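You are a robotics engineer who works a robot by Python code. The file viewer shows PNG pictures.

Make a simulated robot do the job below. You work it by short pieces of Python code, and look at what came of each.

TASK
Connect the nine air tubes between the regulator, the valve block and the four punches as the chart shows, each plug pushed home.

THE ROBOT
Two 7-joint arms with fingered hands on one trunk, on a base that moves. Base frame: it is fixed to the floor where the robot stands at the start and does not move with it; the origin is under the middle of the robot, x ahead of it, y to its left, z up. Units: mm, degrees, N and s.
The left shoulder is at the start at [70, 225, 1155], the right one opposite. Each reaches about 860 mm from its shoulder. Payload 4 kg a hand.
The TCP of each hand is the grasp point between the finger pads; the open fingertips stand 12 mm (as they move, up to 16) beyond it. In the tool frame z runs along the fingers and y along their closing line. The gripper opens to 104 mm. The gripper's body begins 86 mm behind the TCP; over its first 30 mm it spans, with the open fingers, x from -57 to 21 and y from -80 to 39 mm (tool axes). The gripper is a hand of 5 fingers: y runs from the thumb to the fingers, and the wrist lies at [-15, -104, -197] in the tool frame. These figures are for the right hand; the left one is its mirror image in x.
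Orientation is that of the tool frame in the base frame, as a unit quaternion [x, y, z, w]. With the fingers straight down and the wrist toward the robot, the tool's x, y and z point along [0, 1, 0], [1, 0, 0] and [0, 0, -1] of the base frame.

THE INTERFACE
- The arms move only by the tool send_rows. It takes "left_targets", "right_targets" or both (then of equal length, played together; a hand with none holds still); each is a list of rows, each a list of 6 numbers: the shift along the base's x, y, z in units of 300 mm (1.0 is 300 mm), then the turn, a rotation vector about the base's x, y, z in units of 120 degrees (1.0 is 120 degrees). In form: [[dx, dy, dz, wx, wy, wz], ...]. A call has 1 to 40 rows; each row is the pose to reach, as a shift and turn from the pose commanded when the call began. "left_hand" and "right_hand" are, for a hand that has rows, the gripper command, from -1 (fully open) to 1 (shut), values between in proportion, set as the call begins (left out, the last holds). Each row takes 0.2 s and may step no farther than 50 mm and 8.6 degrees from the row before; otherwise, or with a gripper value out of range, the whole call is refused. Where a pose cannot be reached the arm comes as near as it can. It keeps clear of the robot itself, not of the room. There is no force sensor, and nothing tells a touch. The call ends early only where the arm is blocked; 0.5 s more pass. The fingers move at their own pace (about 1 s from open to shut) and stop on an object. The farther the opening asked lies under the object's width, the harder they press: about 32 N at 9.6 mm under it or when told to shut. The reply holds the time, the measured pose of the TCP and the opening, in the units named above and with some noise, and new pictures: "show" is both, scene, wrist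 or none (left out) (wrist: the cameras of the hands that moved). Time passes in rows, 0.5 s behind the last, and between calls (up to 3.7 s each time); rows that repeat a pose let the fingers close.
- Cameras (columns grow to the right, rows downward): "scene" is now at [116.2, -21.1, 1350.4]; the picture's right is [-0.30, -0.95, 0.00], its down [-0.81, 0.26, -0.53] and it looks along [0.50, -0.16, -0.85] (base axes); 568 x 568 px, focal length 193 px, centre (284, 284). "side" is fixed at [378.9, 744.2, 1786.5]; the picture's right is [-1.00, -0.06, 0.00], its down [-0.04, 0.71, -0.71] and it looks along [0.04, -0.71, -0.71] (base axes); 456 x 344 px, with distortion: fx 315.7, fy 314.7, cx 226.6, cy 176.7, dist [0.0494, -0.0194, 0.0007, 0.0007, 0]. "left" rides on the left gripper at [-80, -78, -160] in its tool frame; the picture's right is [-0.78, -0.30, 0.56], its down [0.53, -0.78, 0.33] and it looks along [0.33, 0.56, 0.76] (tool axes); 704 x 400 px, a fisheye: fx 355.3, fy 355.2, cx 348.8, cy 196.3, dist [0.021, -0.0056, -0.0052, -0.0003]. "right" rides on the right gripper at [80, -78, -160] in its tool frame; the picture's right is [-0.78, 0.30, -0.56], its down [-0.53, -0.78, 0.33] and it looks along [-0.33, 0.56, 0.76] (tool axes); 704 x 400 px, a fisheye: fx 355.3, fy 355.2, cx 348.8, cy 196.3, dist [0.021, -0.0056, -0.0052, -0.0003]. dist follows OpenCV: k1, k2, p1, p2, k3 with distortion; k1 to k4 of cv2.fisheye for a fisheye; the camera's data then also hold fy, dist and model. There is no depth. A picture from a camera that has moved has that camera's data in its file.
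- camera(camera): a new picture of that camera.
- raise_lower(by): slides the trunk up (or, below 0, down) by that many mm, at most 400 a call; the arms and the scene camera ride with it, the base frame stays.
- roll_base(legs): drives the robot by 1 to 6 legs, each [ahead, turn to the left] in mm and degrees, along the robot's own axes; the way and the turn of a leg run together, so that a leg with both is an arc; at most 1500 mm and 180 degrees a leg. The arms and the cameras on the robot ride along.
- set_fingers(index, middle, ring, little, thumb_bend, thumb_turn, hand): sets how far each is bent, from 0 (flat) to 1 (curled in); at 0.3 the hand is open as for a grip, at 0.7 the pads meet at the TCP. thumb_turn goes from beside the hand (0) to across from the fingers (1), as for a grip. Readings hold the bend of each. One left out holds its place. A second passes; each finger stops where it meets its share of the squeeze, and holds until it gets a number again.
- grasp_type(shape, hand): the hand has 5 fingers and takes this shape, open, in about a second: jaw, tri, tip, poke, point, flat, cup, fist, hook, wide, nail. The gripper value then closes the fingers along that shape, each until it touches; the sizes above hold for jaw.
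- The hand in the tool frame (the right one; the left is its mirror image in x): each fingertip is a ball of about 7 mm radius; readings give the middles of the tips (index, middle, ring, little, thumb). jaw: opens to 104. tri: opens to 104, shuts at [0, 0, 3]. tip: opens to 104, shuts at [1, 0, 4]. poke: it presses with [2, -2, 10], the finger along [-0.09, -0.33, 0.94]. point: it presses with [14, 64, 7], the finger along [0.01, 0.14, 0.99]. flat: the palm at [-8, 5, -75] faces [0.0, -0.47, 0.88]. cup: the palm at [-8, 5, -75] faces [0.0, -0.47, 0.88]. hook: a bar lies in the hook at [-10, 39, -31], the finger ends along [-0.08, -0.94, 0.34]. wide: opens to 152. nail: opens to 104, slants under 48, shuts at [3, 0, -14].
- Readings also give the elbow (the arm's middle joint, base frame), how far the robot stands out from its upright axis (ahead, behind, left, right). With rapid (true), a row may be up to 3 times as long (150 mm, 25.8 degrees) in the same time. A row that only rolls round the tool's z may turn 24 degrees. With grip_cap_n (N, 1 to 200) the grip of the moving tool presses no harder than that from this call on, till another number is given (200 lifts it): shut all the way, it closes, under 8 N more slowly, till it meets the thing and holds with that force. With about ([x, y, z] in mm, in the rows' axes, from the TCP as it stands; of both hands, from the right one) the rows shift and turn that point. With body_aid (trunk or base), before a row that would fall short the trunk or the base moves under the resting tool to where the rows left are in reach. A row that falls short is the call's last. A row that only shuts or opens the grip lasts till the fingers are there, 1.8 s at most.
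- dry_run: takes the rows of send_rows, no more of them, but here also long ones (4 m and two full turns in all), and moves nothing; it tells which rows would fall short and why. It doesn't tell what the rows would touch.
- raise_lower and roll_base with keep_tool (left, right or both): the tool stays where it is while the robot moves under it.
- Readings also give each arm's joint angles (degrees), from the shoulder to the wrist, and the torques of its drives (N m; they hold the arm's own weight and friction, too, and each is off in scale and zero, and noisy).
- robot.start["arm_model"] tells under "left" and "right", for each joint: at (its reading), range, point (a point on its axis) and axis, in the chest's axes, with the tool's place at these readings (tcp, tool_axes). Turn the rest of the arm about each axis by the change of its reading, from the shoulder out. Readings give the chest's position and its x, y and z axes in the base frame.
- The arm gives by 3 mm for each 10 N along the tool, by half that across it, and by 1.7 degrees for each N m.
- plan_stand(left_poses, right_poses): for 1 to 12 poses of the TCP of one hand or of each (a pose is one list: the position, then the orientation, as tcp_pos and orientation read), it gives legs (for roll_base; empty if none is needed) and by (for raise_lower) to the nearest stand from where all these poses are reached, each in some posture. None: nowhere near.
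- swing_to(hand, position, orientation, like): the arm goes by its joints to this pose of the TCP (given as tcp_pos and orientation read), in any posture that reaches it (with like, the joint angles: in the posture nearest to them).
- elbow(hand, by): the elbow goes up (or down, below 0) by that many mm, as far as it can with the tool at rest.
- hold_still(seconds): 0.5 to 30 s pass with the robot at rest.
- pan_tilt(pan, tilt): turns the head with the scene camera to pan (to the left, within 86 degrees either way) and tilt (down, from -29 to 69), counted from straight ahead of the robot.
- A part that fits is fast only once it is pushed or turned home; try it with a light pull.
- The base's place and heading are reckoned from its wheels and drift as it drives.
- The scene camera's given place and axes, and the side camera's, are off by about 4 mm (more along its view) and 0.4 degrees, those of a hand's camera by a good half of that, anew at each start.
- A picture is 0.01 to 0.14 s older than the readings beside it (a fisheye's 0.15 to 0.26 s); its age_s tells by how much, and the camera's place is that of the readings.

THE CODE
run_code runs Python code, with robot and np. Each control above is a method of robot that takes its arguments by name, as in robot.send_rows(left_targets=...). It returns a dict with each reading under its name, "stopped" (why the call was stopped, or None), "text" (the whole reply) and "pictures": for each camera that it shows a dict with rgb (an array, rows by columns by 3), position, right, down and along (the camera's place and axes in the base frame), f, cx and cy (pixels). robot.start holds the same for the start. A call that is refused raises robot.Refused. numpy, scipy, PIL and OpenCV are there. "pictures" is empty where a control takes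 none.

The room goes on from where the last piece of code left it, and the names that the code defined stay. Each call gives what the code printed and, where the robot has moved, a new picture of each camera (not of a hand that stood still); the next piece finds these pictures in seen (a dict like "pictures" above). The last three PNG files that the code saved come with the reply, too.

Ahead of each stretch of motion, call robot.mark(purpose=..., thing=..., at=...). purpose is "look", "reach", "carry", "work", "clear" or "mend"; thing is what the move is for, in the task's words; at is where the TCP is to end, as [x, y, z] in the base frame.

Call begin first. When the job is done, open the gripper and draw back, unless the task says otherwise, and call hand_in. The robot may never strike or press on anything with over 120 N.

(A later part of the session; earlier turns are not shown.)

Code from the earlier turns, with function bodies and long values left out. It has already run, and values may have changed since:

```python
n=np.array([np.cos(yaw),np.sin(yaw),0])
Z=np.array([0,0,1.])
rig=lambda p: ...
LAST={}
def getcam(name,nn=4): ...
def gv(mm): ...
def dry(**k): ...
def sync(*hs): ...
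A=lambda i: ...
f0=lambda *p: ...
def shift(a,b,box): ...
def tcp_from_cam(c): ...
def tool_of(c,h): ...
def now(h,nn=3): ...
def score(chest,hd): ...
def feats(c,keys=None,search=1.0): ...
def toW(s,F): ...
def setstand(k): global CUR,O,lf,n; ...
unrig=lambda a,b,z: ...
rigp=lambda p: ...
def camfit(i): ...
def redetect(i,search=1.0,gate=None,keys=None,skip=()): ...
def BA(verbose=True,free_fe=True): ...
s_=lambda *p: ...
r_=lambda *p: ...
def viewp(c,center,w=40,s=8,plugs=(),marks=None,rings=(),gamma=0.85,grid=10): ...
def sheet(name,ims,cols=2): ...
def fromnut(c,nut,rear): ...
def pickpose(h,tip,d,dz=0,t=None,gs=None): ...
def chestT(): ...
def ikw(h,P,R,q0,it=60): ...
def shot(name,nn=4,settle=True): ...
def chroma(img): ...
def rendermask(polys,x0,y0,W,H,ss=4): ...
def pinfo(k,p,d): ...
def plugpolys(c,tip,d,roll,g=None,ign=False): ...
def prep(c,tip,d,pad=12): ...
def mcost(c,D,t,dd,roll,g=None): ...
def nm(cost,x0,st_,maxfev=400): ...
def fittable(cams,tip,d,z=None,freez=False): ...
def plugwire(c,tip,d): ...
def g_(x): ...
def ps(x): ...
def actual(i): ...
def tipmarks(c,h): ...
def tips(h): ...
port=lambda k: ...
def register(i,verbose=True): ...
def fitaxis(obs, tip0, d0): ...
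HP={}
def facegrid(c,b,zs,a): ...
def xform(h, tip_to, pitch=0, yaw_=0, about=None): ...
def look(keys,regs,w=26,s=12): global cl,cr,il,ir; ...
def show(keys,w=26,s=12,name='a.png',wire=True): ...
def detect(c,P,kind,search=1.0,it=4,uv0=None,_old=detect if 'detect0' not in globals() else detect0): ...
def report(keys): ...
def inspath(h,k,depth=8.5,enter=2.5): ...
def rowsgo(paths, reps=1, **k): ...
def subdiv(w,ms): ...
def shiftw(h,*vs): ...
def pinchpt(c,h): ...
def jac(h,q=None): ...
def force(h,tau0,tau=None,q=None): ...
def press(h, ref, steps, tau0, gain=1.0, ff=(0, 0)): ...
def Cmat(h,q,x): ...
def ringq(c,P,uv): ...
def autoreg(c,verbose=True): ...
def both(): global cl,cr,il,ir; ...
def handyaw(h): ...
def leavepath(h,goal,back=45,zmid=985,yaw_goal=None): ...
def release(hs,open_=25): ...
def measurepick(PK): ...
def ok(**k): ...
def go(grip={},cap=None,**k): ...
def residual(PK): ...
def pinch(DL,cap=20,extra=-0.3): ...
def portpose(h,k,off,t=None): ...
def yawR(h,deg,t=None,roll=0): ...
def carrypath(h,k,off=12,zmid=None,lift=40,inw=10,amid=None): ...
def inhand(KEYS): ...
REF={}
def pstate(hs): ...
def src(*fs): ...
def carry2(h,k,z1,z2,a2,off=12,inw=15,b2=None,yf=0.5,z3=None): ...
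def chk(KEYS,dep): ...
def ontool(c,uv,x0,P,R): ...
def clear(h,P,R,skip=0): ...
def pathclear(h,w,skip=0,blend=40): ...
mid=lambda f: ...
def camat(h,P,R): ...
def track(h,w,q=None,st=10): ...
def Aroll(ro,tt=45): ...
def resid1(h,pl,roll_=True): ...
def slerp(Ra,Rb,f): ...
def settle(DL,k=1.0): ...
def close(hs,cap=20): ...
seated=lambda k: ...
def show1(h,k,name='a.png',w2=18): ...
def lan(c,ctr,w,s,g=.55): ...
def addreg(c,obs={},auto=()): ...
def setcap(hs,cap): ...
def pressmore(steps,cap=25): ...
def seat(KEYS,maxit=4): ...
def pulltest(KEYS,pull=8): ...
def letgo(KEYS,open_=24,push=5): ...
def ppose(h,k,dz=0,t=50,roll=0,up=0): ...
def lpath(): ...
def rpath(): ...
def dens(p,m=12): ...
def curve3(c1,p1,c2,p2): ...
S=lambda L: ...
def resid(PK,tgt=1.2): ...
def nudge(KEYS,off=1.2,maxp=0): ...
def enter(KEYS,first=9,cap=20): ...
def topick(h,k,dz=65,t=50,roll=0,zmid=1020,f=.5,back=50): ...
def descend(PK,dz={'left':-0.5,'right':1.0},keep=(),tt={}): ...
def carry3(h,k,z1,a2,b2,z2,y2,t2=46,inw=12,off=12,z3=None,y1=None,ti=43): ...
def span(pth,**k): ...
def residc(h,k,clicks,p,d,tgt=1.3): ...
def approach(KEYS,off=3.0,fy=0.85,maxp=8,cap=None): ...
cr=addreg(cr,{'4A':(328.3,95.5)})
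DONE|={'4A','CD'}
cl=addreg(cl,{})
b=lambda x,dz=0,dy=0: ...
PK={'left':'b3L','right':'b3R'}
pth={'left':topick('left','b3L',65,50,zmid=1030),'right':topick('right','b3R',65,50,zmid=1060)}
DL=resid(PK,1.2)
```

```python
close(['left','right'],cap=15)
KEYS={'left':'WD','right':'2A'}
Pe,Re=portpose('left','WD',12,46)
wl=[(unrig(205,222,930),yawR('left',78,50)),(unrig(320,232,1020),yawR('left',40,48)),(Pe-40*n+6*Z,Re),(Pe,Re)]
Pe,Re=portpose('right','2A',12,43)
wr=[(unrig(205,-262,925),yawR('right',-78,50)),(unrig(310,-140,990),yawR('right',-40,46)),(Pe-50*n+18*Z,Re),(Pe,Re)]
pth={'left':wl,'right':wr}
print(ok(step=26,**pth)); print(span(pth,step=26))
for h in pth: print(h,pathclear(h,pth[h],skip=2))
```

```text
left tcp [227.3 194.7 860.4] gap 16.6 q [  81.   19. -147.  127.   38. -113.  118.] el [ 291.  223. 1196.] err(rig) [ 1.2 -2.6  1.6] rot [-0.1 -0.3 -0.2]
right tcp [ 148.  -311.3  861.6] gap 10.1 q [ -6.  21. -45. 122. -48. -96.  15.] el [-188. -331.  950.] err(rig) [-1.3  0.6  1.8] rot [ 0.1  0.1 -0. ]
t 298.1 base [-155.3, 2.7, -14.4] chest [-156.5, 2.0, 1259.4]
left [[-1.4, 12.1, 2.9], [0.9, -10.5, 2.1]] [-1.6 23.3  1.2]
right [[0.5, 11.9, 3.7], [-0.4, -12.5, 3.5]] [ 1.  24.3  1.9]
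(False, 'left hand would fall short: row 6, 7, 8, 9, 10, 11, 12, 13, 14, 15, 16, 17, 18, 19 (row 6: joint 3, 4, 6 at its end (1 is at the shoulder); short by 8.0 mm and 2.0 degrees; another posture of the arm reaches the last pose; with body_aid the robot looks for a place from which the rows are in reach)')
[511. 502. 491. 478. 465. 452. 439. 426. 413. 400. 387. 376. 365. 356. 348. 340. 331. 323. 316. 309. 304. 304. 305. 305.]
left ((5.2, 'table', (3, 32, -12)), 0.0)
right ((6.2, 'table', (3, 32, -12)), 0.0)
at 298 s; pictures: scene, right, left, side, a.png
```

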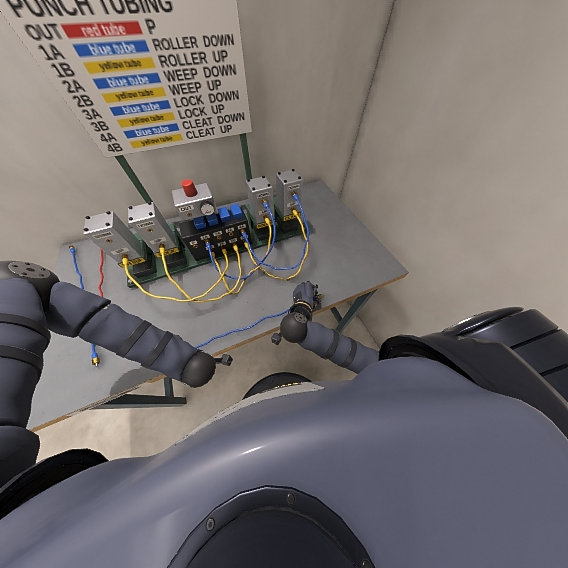

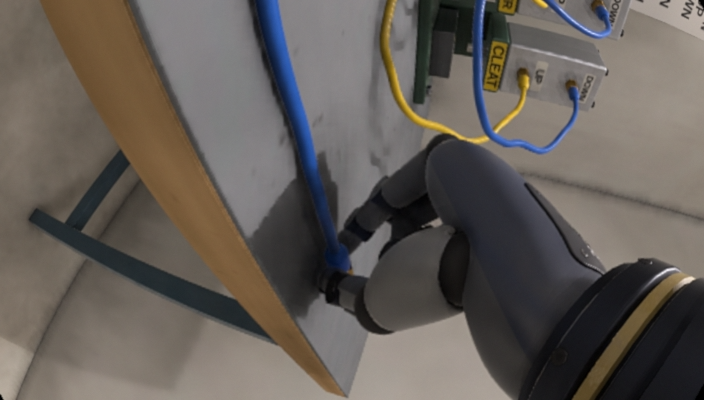

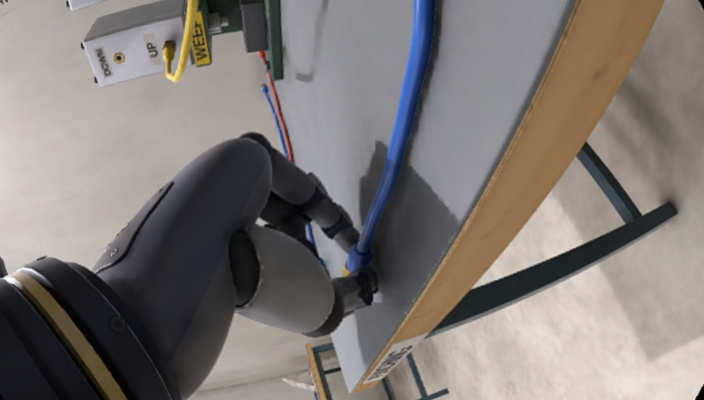

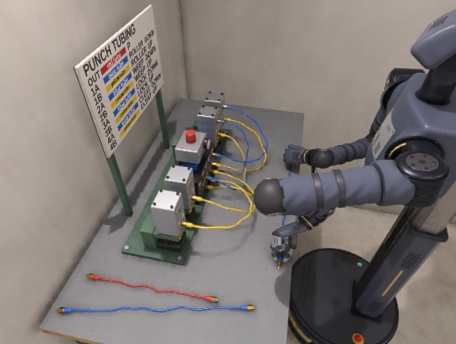

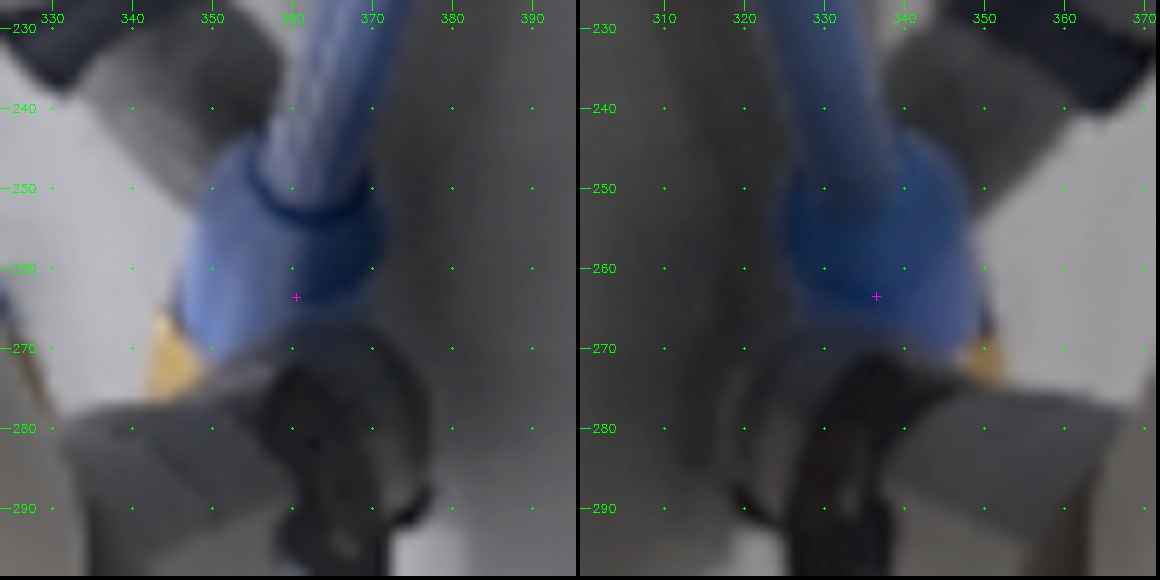

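```python
Pe,Re=portpose('left','WD',12,46)
import itertools
res=[]
for (a1,b1,z1,y1),(a2,b2,z2,y2,t2,ro) in itertools.product([(235,215,905,75),(250,200,915,70),(235,190,915,75)],[(335,200,995,40,48,0),(335,160,995,40,48,0),(345,200,1000,25,46,-15),(345,200,1000,45,46,-15)]):
    w=[(unrig(a1,b1,z1),yawR('left',y1,50)),(unrig(a2,b2,z2),yawR('left',y2,t2,ro)),(Pe-40*n+4*Z,Re),(Pe,Re)]
    o,t=ok(step=26,left=w); print((a1,b1,z1,y1),(a2,b2,z2,y2,t2,ro),t[:150])
print(robot.start['arm_model']['left']['range'])
```

```text
(235, 215, 905, 75) (335, 200, 995, 40, 48, 0) every row is in reach
(235, 215, 905, 75) (335, 160, 995, 40, 48, 0) every row is in reach
(235, 215, 905, 75) (345, 200, 1000, 25, 46, -15) every row is in reach
(235, 215, 905, 75) (345, 200, 1000, 45, 46, -15) every row is in reach
(250, 200, 915, 70) (335, 200, 995, 40, 48, 0) every row is in reach
(250, 200, 915, 70) (335, 160, 995, 40, 48, 0) every row is in reach
(250, 200, 915, 70) (345, 200, 1000, 25, 46, -15) every row is in reach
(250, 200, 915, 70) (345, 200, 1000, 45, 46, -15) every row is in reach
(235, 190, 915, 75) (335, 200, 995, 40, 48, 0) every row is in reach
(235, 190, 915, 75) (335, 160, 995, 40, 48, 0) every row is in reach
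(235, 190, 915, 75) (345, 200, 1000, 25, 46, -15) every row is in reach
(235, 190, 915, 75) (345, 200, 1000, 45, 46, -15) every row is in reach
[[-66.0, 170.0], [-23.0, 147.0], [-147.0, 147.0], [2.0, 144.0], [-164.0, 164.0], [-115.0, 115.0], [-172.0, 172.0]]
at 298 s; pictures: scene, side
```

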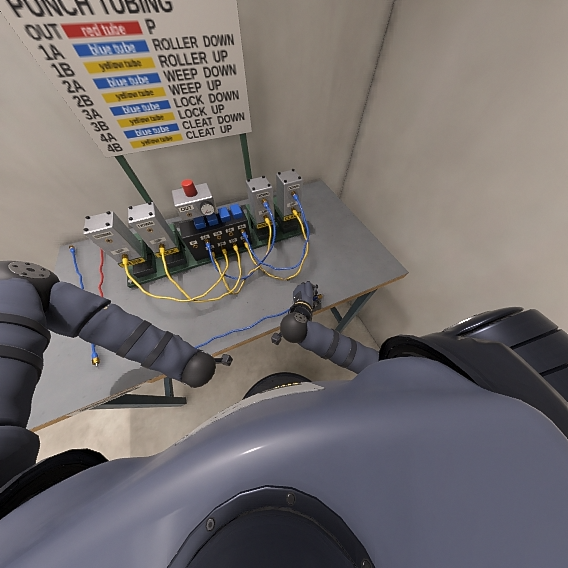

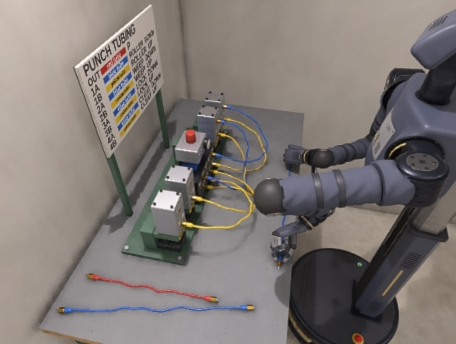

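```python
wl=[(unrig(235,210,912),yawR('left',75,50)),(unrig(335,200,1000),yawR('left',40,48)),(Pe-40*n+4*Z,Re),(Pe,Re)]
wr[0]=(unrig(222,-258,920),yawR('right',-76,50))
pth={'left':wl,'right':wr}
o1=ok(step=26,left=wl+[portpose('left','WD',-25,34)]); o2=ok(step=26,right=wr+[portpose('right','2A',-25,36)]); print(o1,o2,span(pth,step=26))
assert o1[0] and o2[0]
robot.mark(purpose='carry',thing='blue tube to WEEP DOWN and 2A',at=wl[-1][0].round().tolist())
go(step=26,**pth)
inhand(KEYS)
print([np.array(LAST[h+'_fingertips'])[::4] for h in KEYS])
```

```text
(True, 'every row is in reach') (True, 'every row is in reach') [509. 496. 479. 462. 446. 429. 413. 396. 380. 364. 350. 338. 330. 325. 320. 315. 310. 306. 302. 301. 303. 305. 305.]
left tcp [ 503.5  165.6 1050.2] gap 13.2 q [ 105.   73. -120.  102.  123.  -22.  -97.] el [ 155.  475. 1283.] err(rig) [ 0.3 -3.3  0.8] rot [-0.3  0.1 -0.1]
right tcp [ 458.7 -114.4  949.1] gap 12.7 q [ 43.  14. -49.  87.  47. -52. -64.] el [  63. -357. 1037.] err(rig) [-0.8  1.8 -0.5] rot [0.  0.2 0.2]
t 303.4 base [-155.3, 2.7, -14.4] chest [-156.3, 2.2, 1260.5]
261 left [ 0.36  0.2   0.62  0.   -0.06  0.25] {'OUT': [0.6, 0.3], '2A': [-0.5, -0.3]}
262 right [ 0.11 -0.11  1.    0.01  0.12  0.11] {'WD': [-0.0, 0.0], 'LD': [-0.1, 0.0], '3A': [0.1, -0.0]}
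left WD tip-port [-11.   -1.2  -1.6] yaw 0.0 pitch 4.0 pinch-axis [-29.   -1.2  -2.8]
right 2A tip-port [-10.8   2.6  -4.6] yaw -0.0 pitch 1.0 pinch-axis [-28.8   2.6  -4.9]
[array([[ -1.4,  12.1,   2.9],
       [  0.9, -10.5,   2.1]]), array([[  0.2,  11.8,   3.1],
       [  0.1, -11.1,   1.8]])]
at 303 s; pictures: scene, right, left, side, a.png
```

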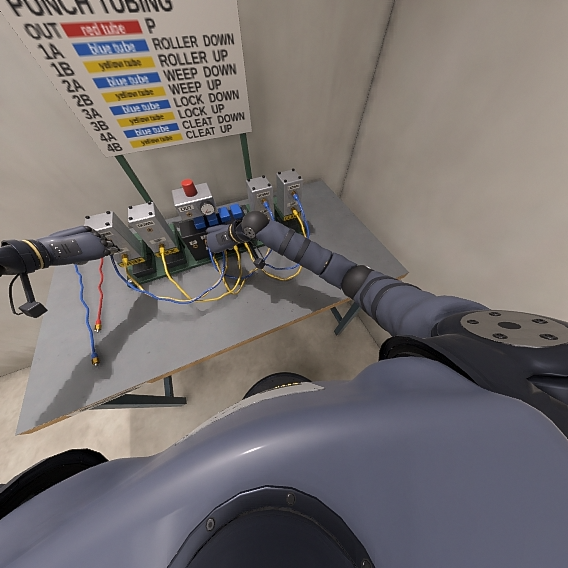

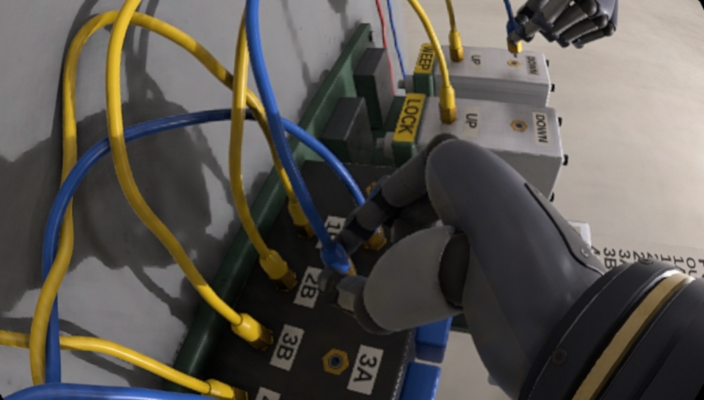

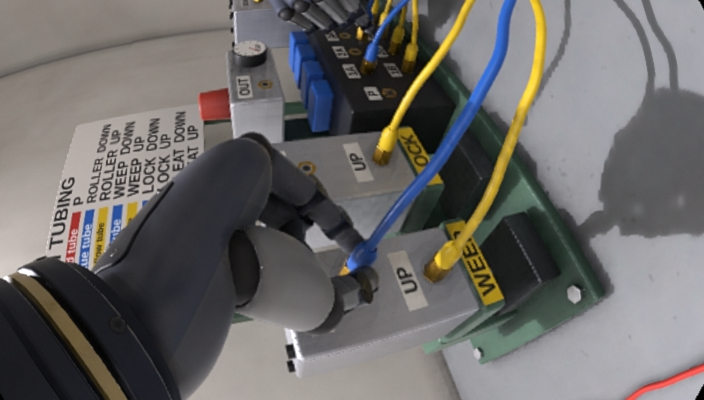

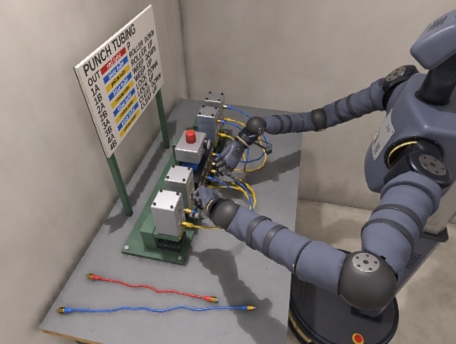

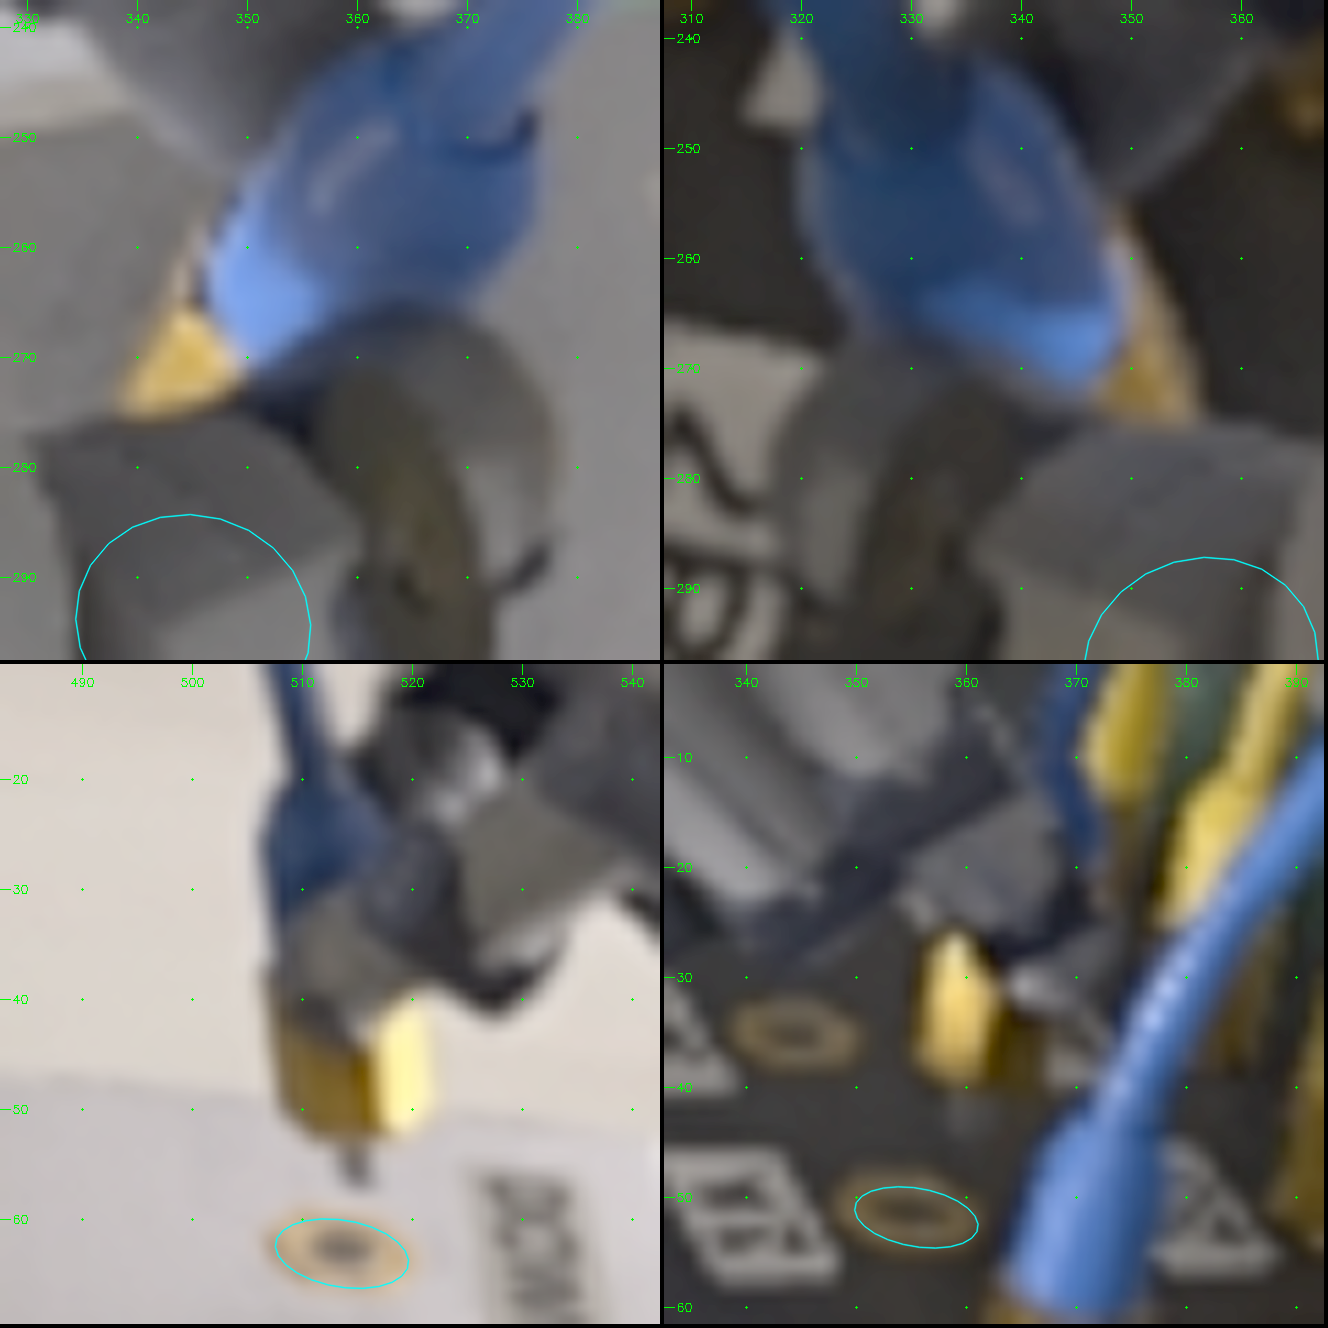

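```python
HP['left']=fitaxis([(cl,45,(370,245.5),.7),(cl,24.7,(356.7,264),.7),(cr,0,(515,57),.5),(cr,8.5,(514.6,50),.6),(cr,45,(511,19.5),1)],*HP['left'])
HP['right']=fitaxis([(cr,45,(328.5,245),.7),(cr,24.7,(339,264),.7),(cl,0,(360.3,44),.6),(cl,8.5,(361.3,37.5),.6)],*HP['right'])
report(KEYS); show(KEYS)
```

```text
res [-0.4  0.2  0.8 -0.3  0.5 -0.3 -0.1  0.2 -0.   0.3]
res [-0.   0.   0.2  0.  -0.4 -0.4  0.7  0.3]
left WD tip-port [-10.6  -4.1   0.7] yaw -0.3 pitch 9.9 pinch-axis [-28.3  -4.   -2.4]
right 2A tip-port [-13.4   3.3  -2.6] yaw -0.7 pitch 4.0 pinch-axis [-31.3   3.5  -3.9]
at 303 s; pictures: a.png
```

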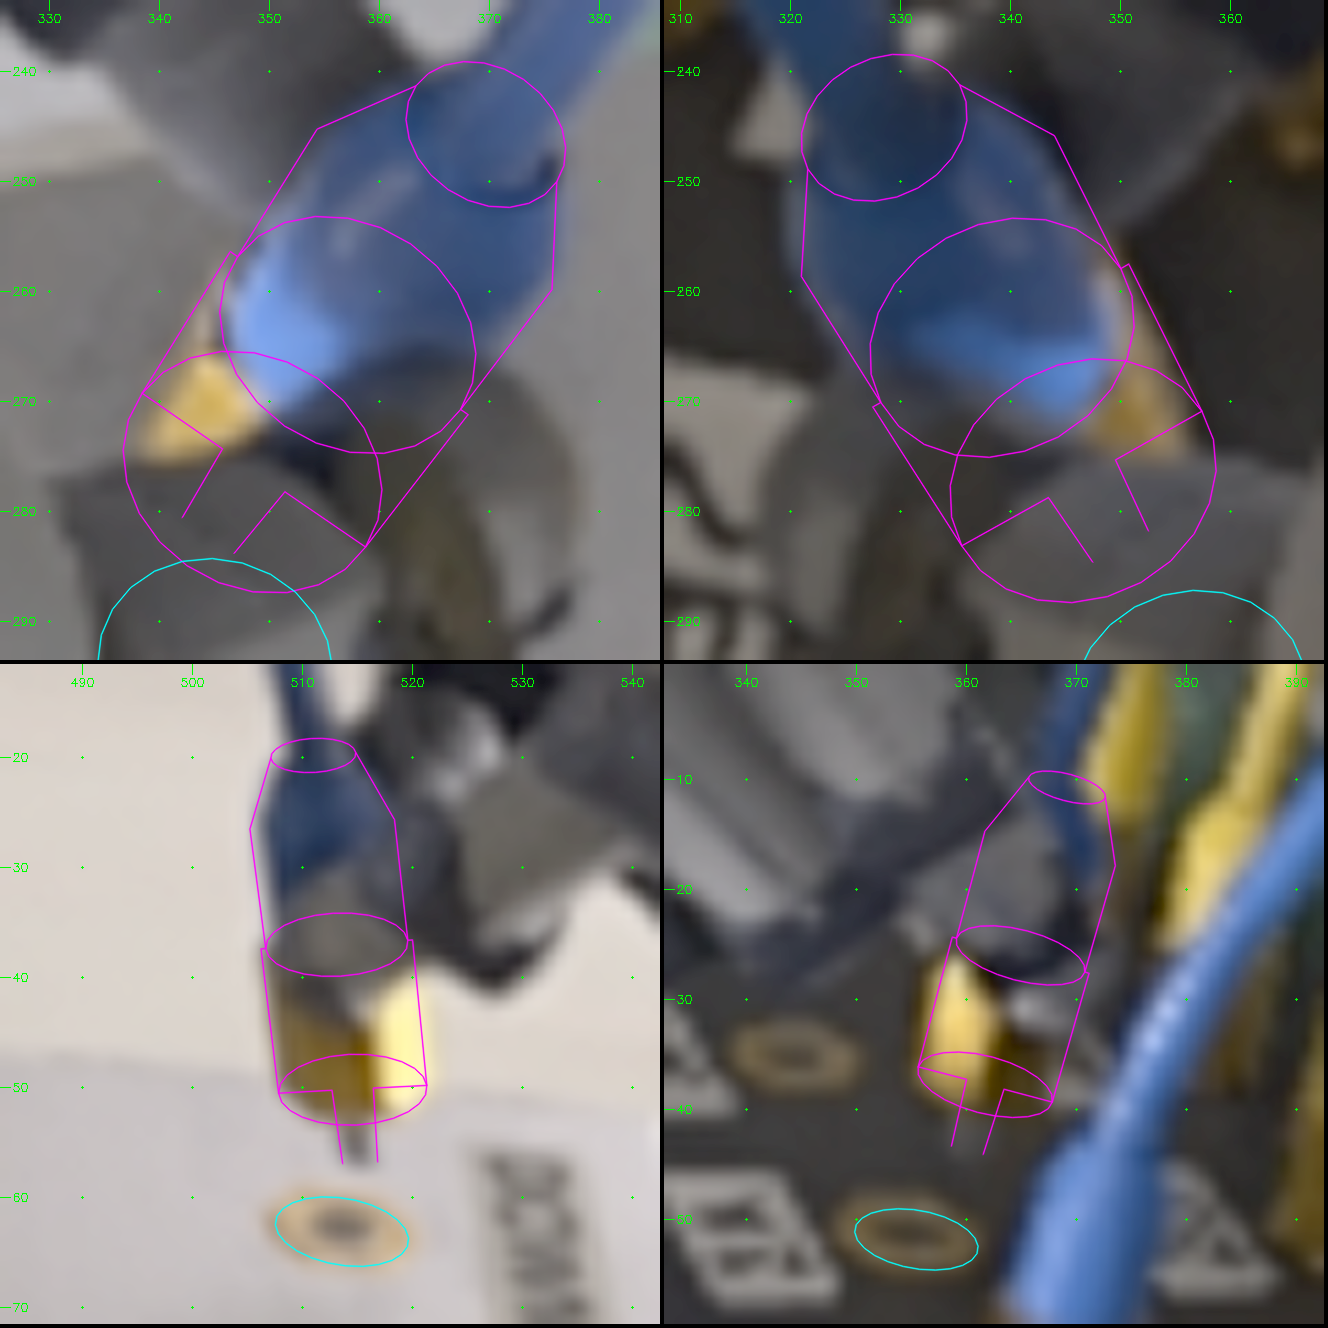

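```python
robot.mark(purpose='work',thing='blue tube plugs into WEEP DOWN and 2A',at=portpose('left','WD',-8.5,38)[0].round().tolist())
approach(KEYS,off=3.5,maxp=9,cap=18)
```

```text
left tcp [ 514.2  168.5 1054. ] gap 12.9 q [ 106.   68. -118.   94.  127.  -32.  -93.] el [ 174.  460. 1289.] err(rig) [ 3.3 -2.7  0.1] rot [-0.2  0.1  0.3]
right tcp [ 467.1 -120.4  953.8] gap 12.6 q [ 46.  13. -49.  83.  52. -55. -65.] el [  76. -353. 1048.] err(rig) [-1.6  0.8 -0.5] rot [-0.1  0.  -0.1]
t 305.1 base [-155.3, 2.7, -14.4] chest [-156.1, 1.9, 1260.5]
263 left [ 0.23  1.76 -0.32 -0.   -0.02 -0.08] {'P': [-0.3, 0.5], 'OUT': [-0.2, -0.1], 'LD': [0.1, 0.2], '2A': [0.5, -1.0]}
264 right [ 0.43 -0.53  0.5  -0.08 -0.02  0.06] {'LD': [-0.0, 0.0], '3A': [0.1, -0.0]}
left WD tip-port [-3.5 -0.   0. ] yaw -0.0 pitch 0.9 pinch-axis [-21.5   0.   -0.3]
right 2A tip-port [-3.5  0.   0. ] yaw -0.1 pitch 0.0 pinch-axis [-21.5   0.   -0. ]
at 305 s; pictures: scene, right, left, side, a.png
```

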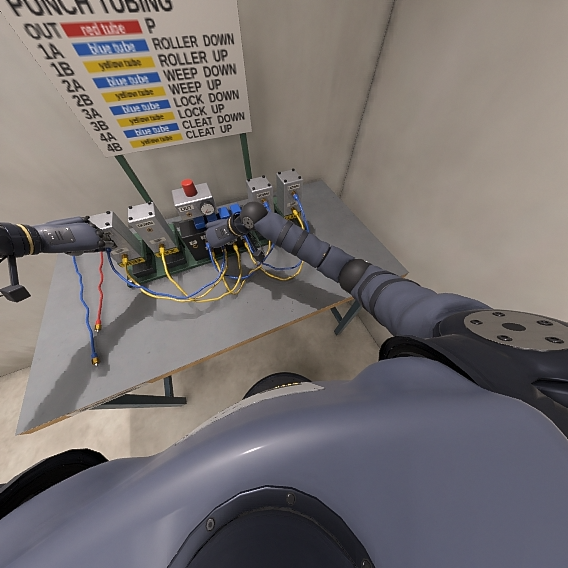

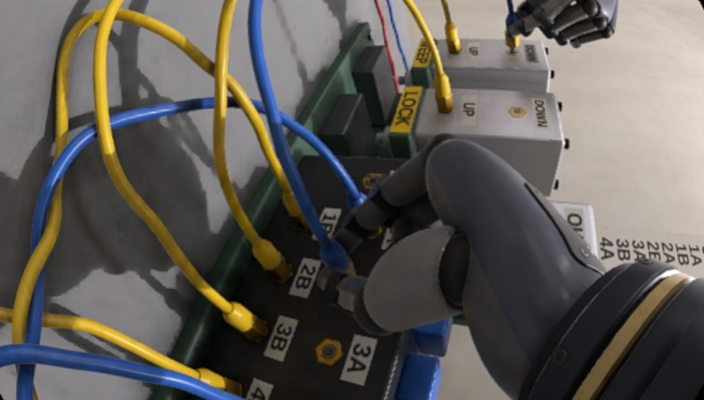

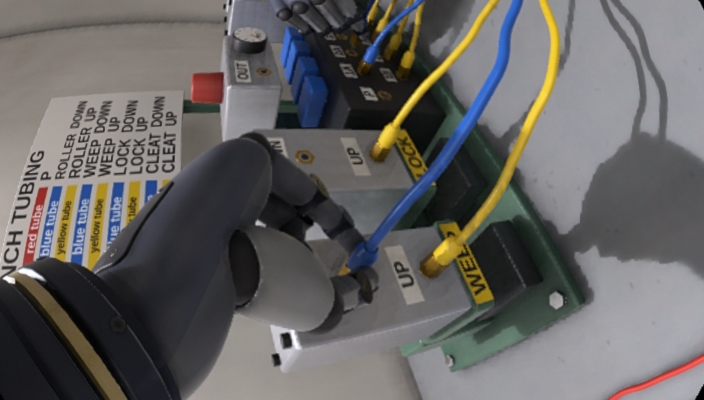

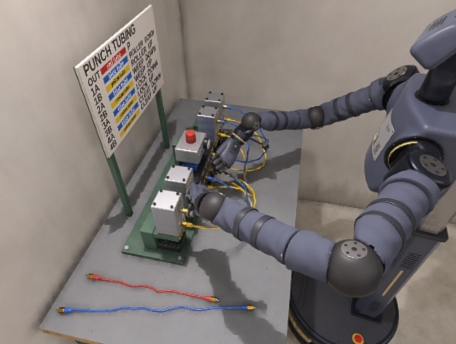

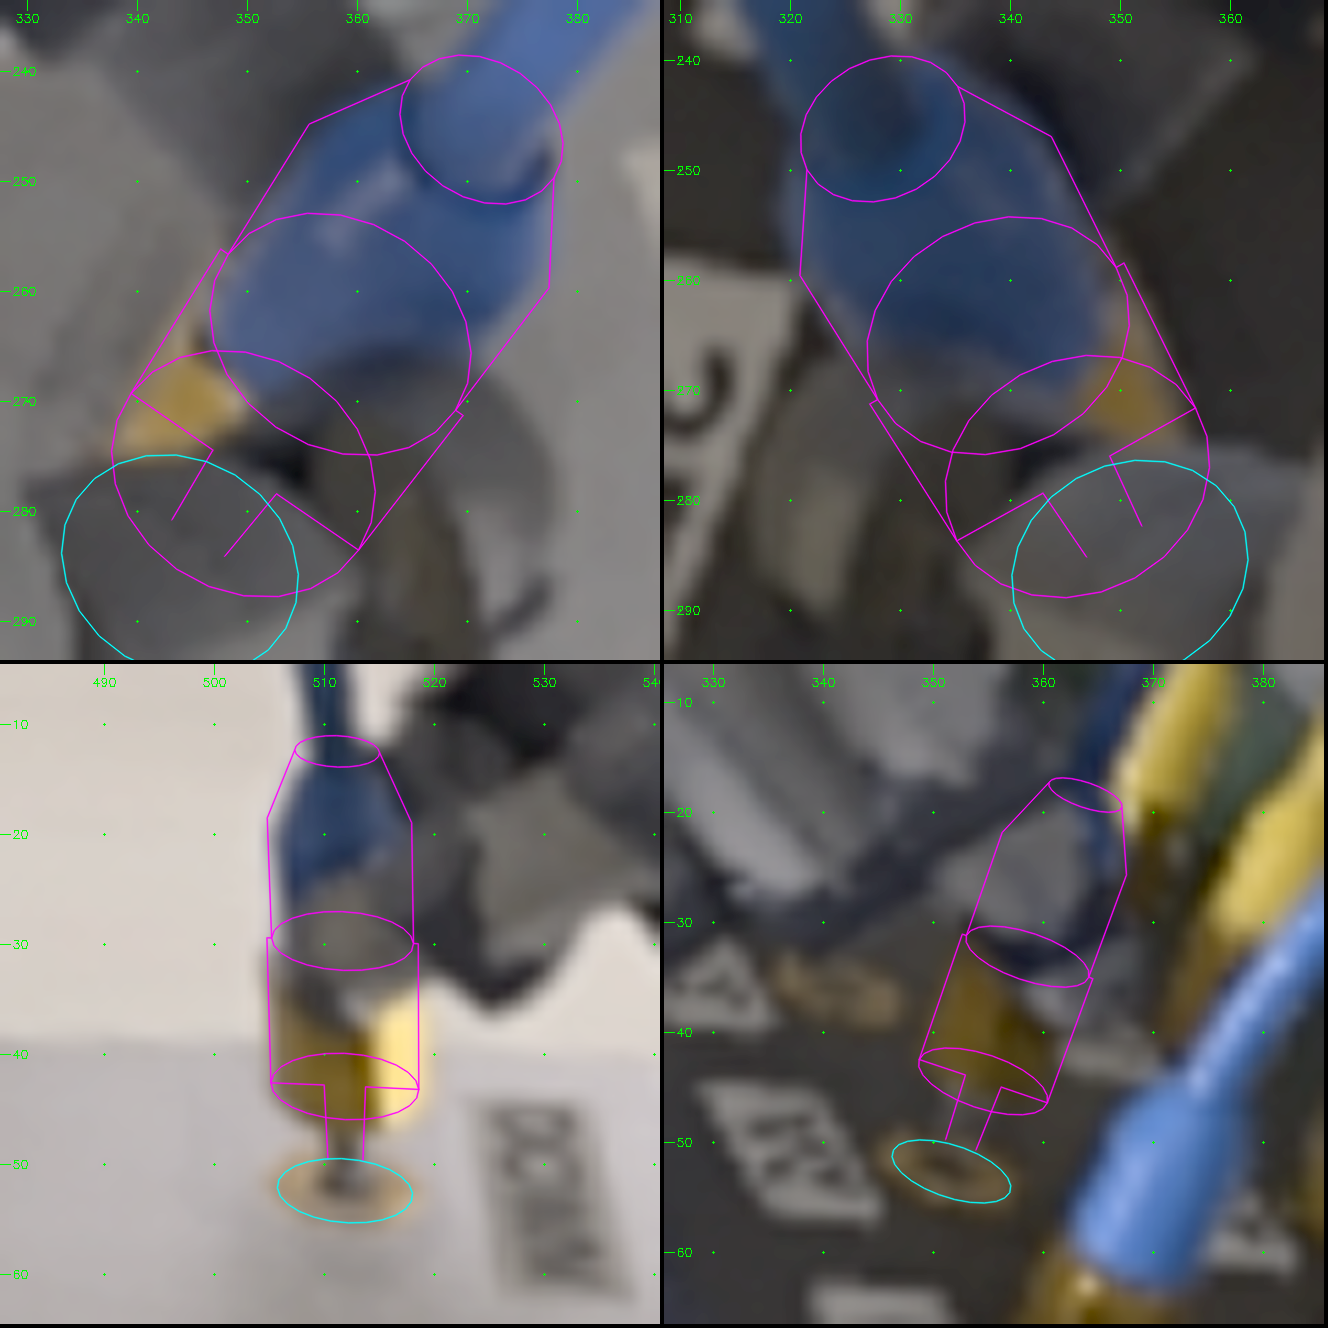

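```python
cr=addreg(cr,{'WD':(511.8,52)}); cl=addreg(cl,{'2A':(351,52.5)})
HP['left']=fitaxis([(cl,45,(370.5,245.7),.7),(cl,24.7,(357,264),.7),(cr,0,(512.2,51),.6),(cr,8.5,(512.2,43.8),.6),(cr,45,(510.7,13.3),1)],*HP['left'])
HP['right']=fitaxis([(cr,45,(327.7,245),.7),(cr,24.7,(338,264),.7),(cl,8.5,(354.6,43.6),.6),(cl,45,(364.5,17),2)],*HP['right'])
report(KEYS)
assert all(np.abs(rig(HP[h][0]-port(k))[1:]).max()<1.8 for h,k in KEYS.items())
enter(KEYS); chk(KEYS,3.3)
```

```text
264 right [ 0.45 -0.69  0.54 -0.03 -0.02  0.05] {'LD': [-0.1, -0.1], '3A': [0.1, -0.0], 'WD': [0.0, 0.2]}
263 left [ 0.24  1.42 -0.27  0.07 -0.01 -0.11] {'P': [-0.3, 0.3], 'OUT': [-0.2, -0.2], 'LD': [0.1, 0.1], '2A': [0.6, -0.1]}
res [-0.1  0.1  0.4 -0.1  0.3 -0.3  0.   0.4  0.3  0.2]
res [-0.1 -0.   0.2  0.1  0.2 -0.1 -0.2  0.3]
left WD tip-port [-2.2 -0.9  0.5] yaw -0.5 pitch 1.8 pinch-axis [-20.2  -0.7  -0. ]
right 2A tip-port [-4.4 -0.2 -0.1] yaw -0.6 pitch 0.1 pinch-axis [-22.4  -0.   -0.1]
left s 27.9 OFF [-3.3  2.7 -0.1]
right s 27.6 OFF [ 1.6 -0.8  0.5]
left tcp [ 519.9  167.7 1055.5] gap 11.5 q [ 105.   67. -116.   92.  129.  -34.  -95.] el [ 178.  453. 1292.] err(rig) [-2.1 -5.1  1.3] rot [-0.1  0.3  0.1]
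right tcp [ 476.6 -121.2  954.4] gap 10.9 q [ 48.  12. -48.  79.  54. -54. -67.] el [  84. -349. 1053.] err(rig) [-5.5  2.4 -0. ] rot [-0.1  0.2  0. ]
t 306.8 base [-155.5, 2.7, -14.4] chest [-159.4, 2.7, 1260.4]
  left cmd [ 5.7  4.5 -0.1] meas [ 3.6 -0.6  1.2] F [8.2 2.5 0.2] gap 11.5 [-1.2 10.6  2.8 -1.2 -9.8  2.4]
  right cmd [10.6 -1.7  0.5] meas [5.1 0.8 0.5] F [ 6.8  0.2 -0.6] gap 10.9 [  2.2  11.1   4.2   1.7 -10.4   1.8]
265 left [ 0.89 -0.46  0.07 -0.    0.02 -0.07] {'P': [-0.1, 0.5], 'OUT': [-0.2, -0.2], 'LD': [0.3, -0.1]}
266 right [0.91 0.01 0.52 0.05 0.01 0.07] {'P': [1.0, -0.2], 'LD': [-0.6, 0.1], '3A': [-0.0, 0.1]}
at 307 s; pictures: scene, right, left, side, a.png
```

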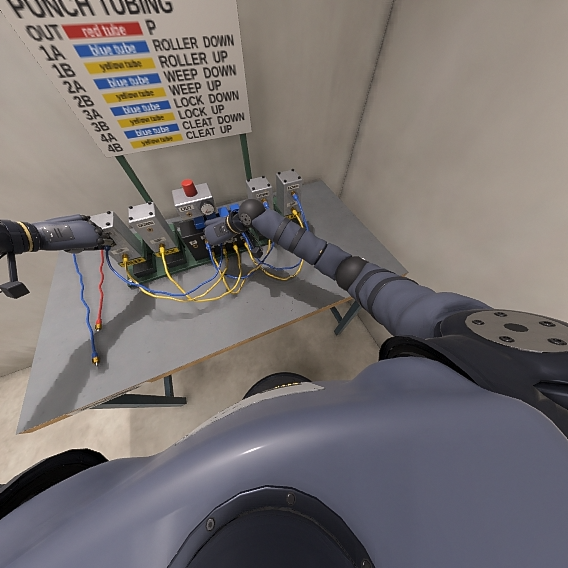

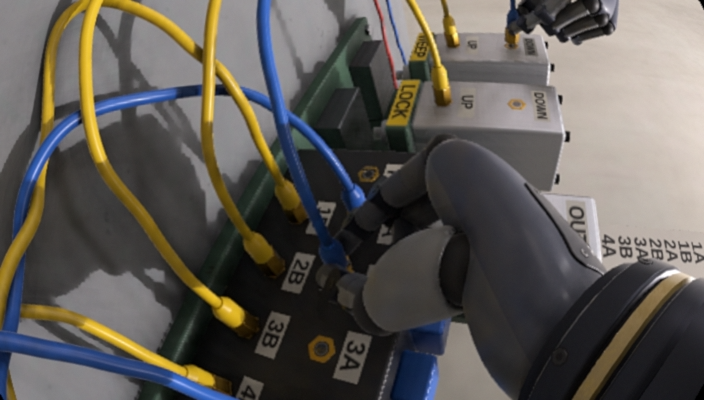

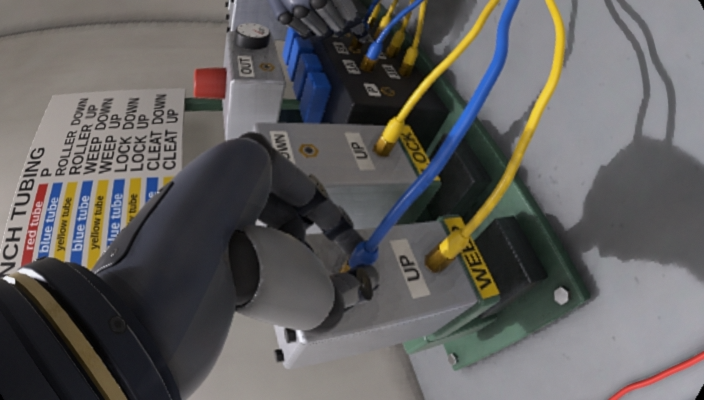

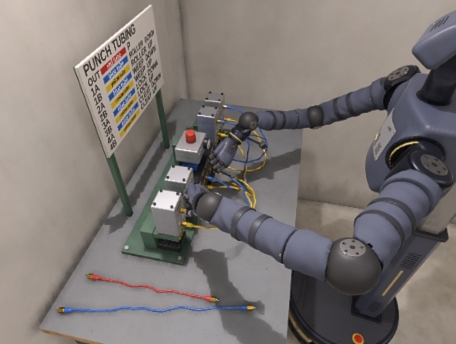

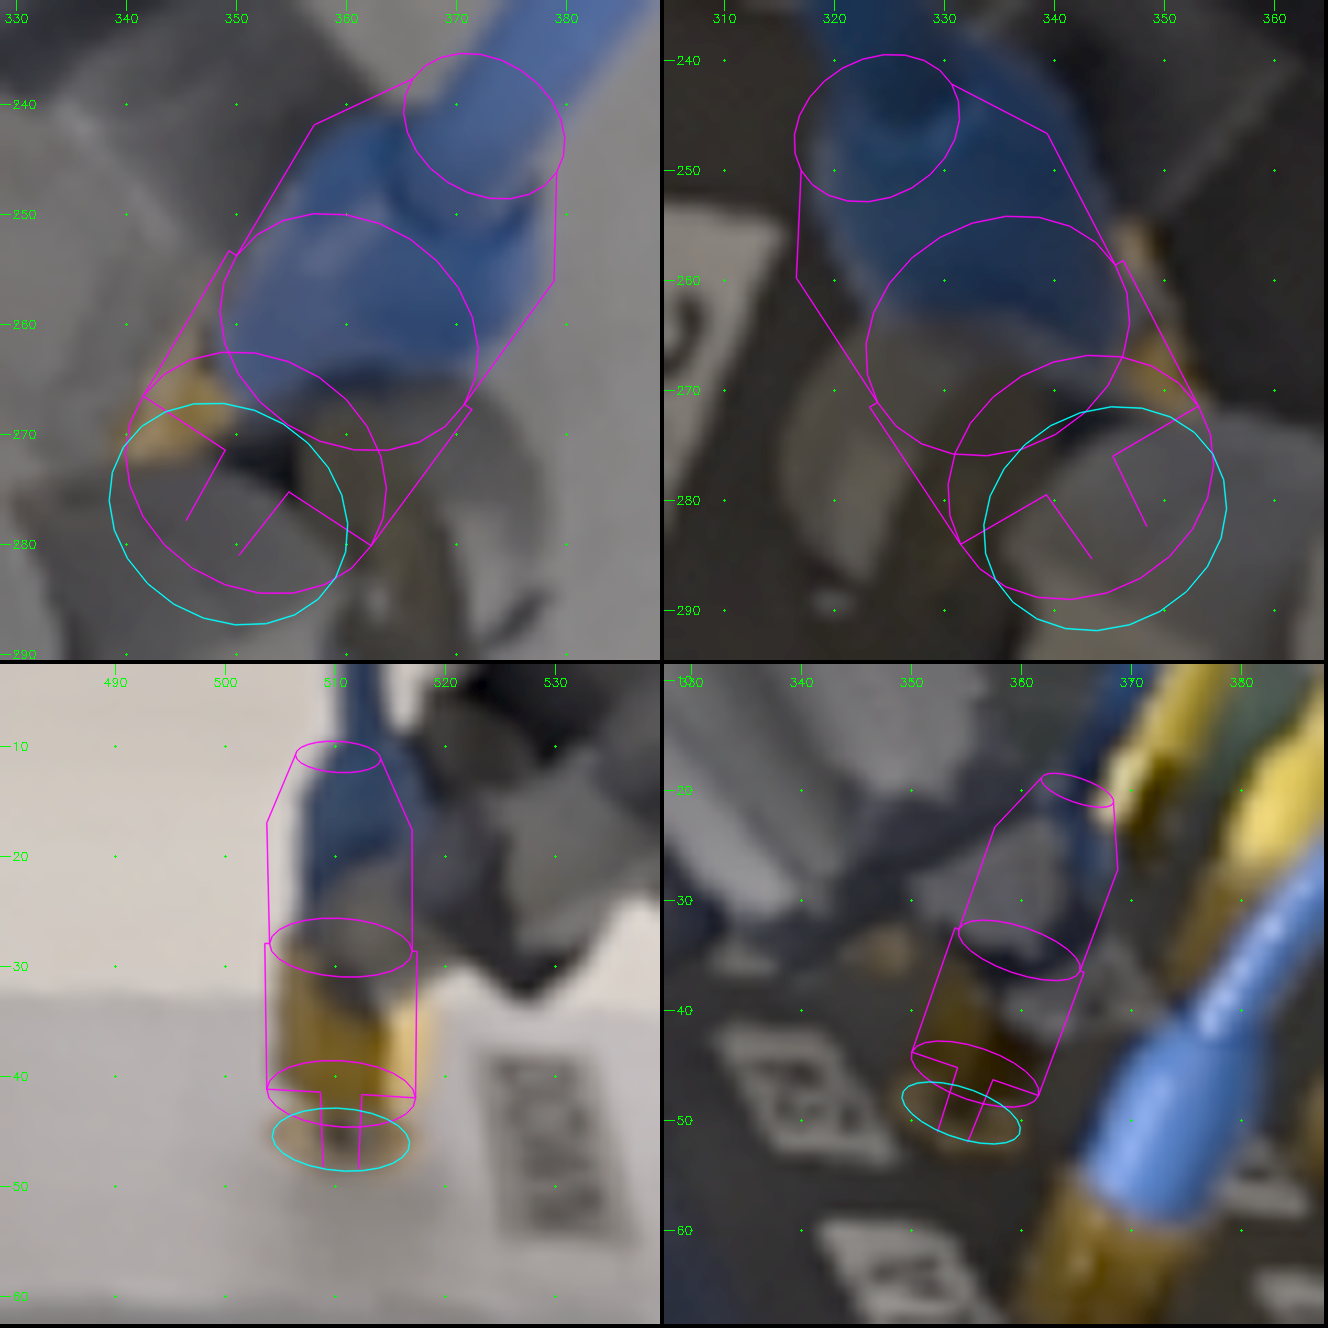

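```python
REF['left']=REF['left']-0.7*Z
seat(KEYS); DONE|={'WD','2A'}; chk(KEYS,8.5)
```

```text
left cmd [12.7  6.6 -0.6] meas [6.  2.5 1.4] F [13.4  3.1  0.1] gap 12.0 [-1.2 10.6  2.8 -1.2 -9.8  2.4]
  right cmd [17.6 -3.   0.2] meas [6.5 2.4 1.6] F [13.2 -2.6  1.2] gap 10.8 [ 0.8 10.6  2.2  2.8 -9.9  1.2]
  left cmd [19.1  6.6 -1.4] meas [9.6 1.3 1.4] F [15.4  4.9  1. ] gap 11.5 [-2.7 11.8  3.3 -1.  -9.3  2.4]
  right cmd [24.1 -5.2 -0.7] meas [ 9.5 -0.6  1.5] F [15.9 -4.3  2.8] gap 11.4 [ 0.8 10.6  2.2  2.8 -9.9  1.2]
  left cmd [24.4  7.1 -2.2] meas [10.8  0.9  2.1] F [21.4  6.9 -0.8] gap 12.0 [-1.6 12.1  2.8 -3.  -8.4  1.9]
  right cmd [29.1 -5.4 -1.6] meas [12.6  0.3  1.5] F [23.6 -3.9  1.6] gap 12.5 [  1.8  10.7   3.6   5.  -10.1   2.1]
267 left [ 1.07  0.52 -0.16  0.03 -0.07  0.05] {'OUT': [-0.2, -0.1], 'LD': [0.2, 0.1]}
268 right [ 0.57 -0.22  0.91  0.02  0.04  0.04] {'P': [1.2, -0.2], 'LD': [-0.7, 0.1], '3A': [-0.0, 0.1]}
at 310 s; pictures: scene, right, left, side, a.png
```

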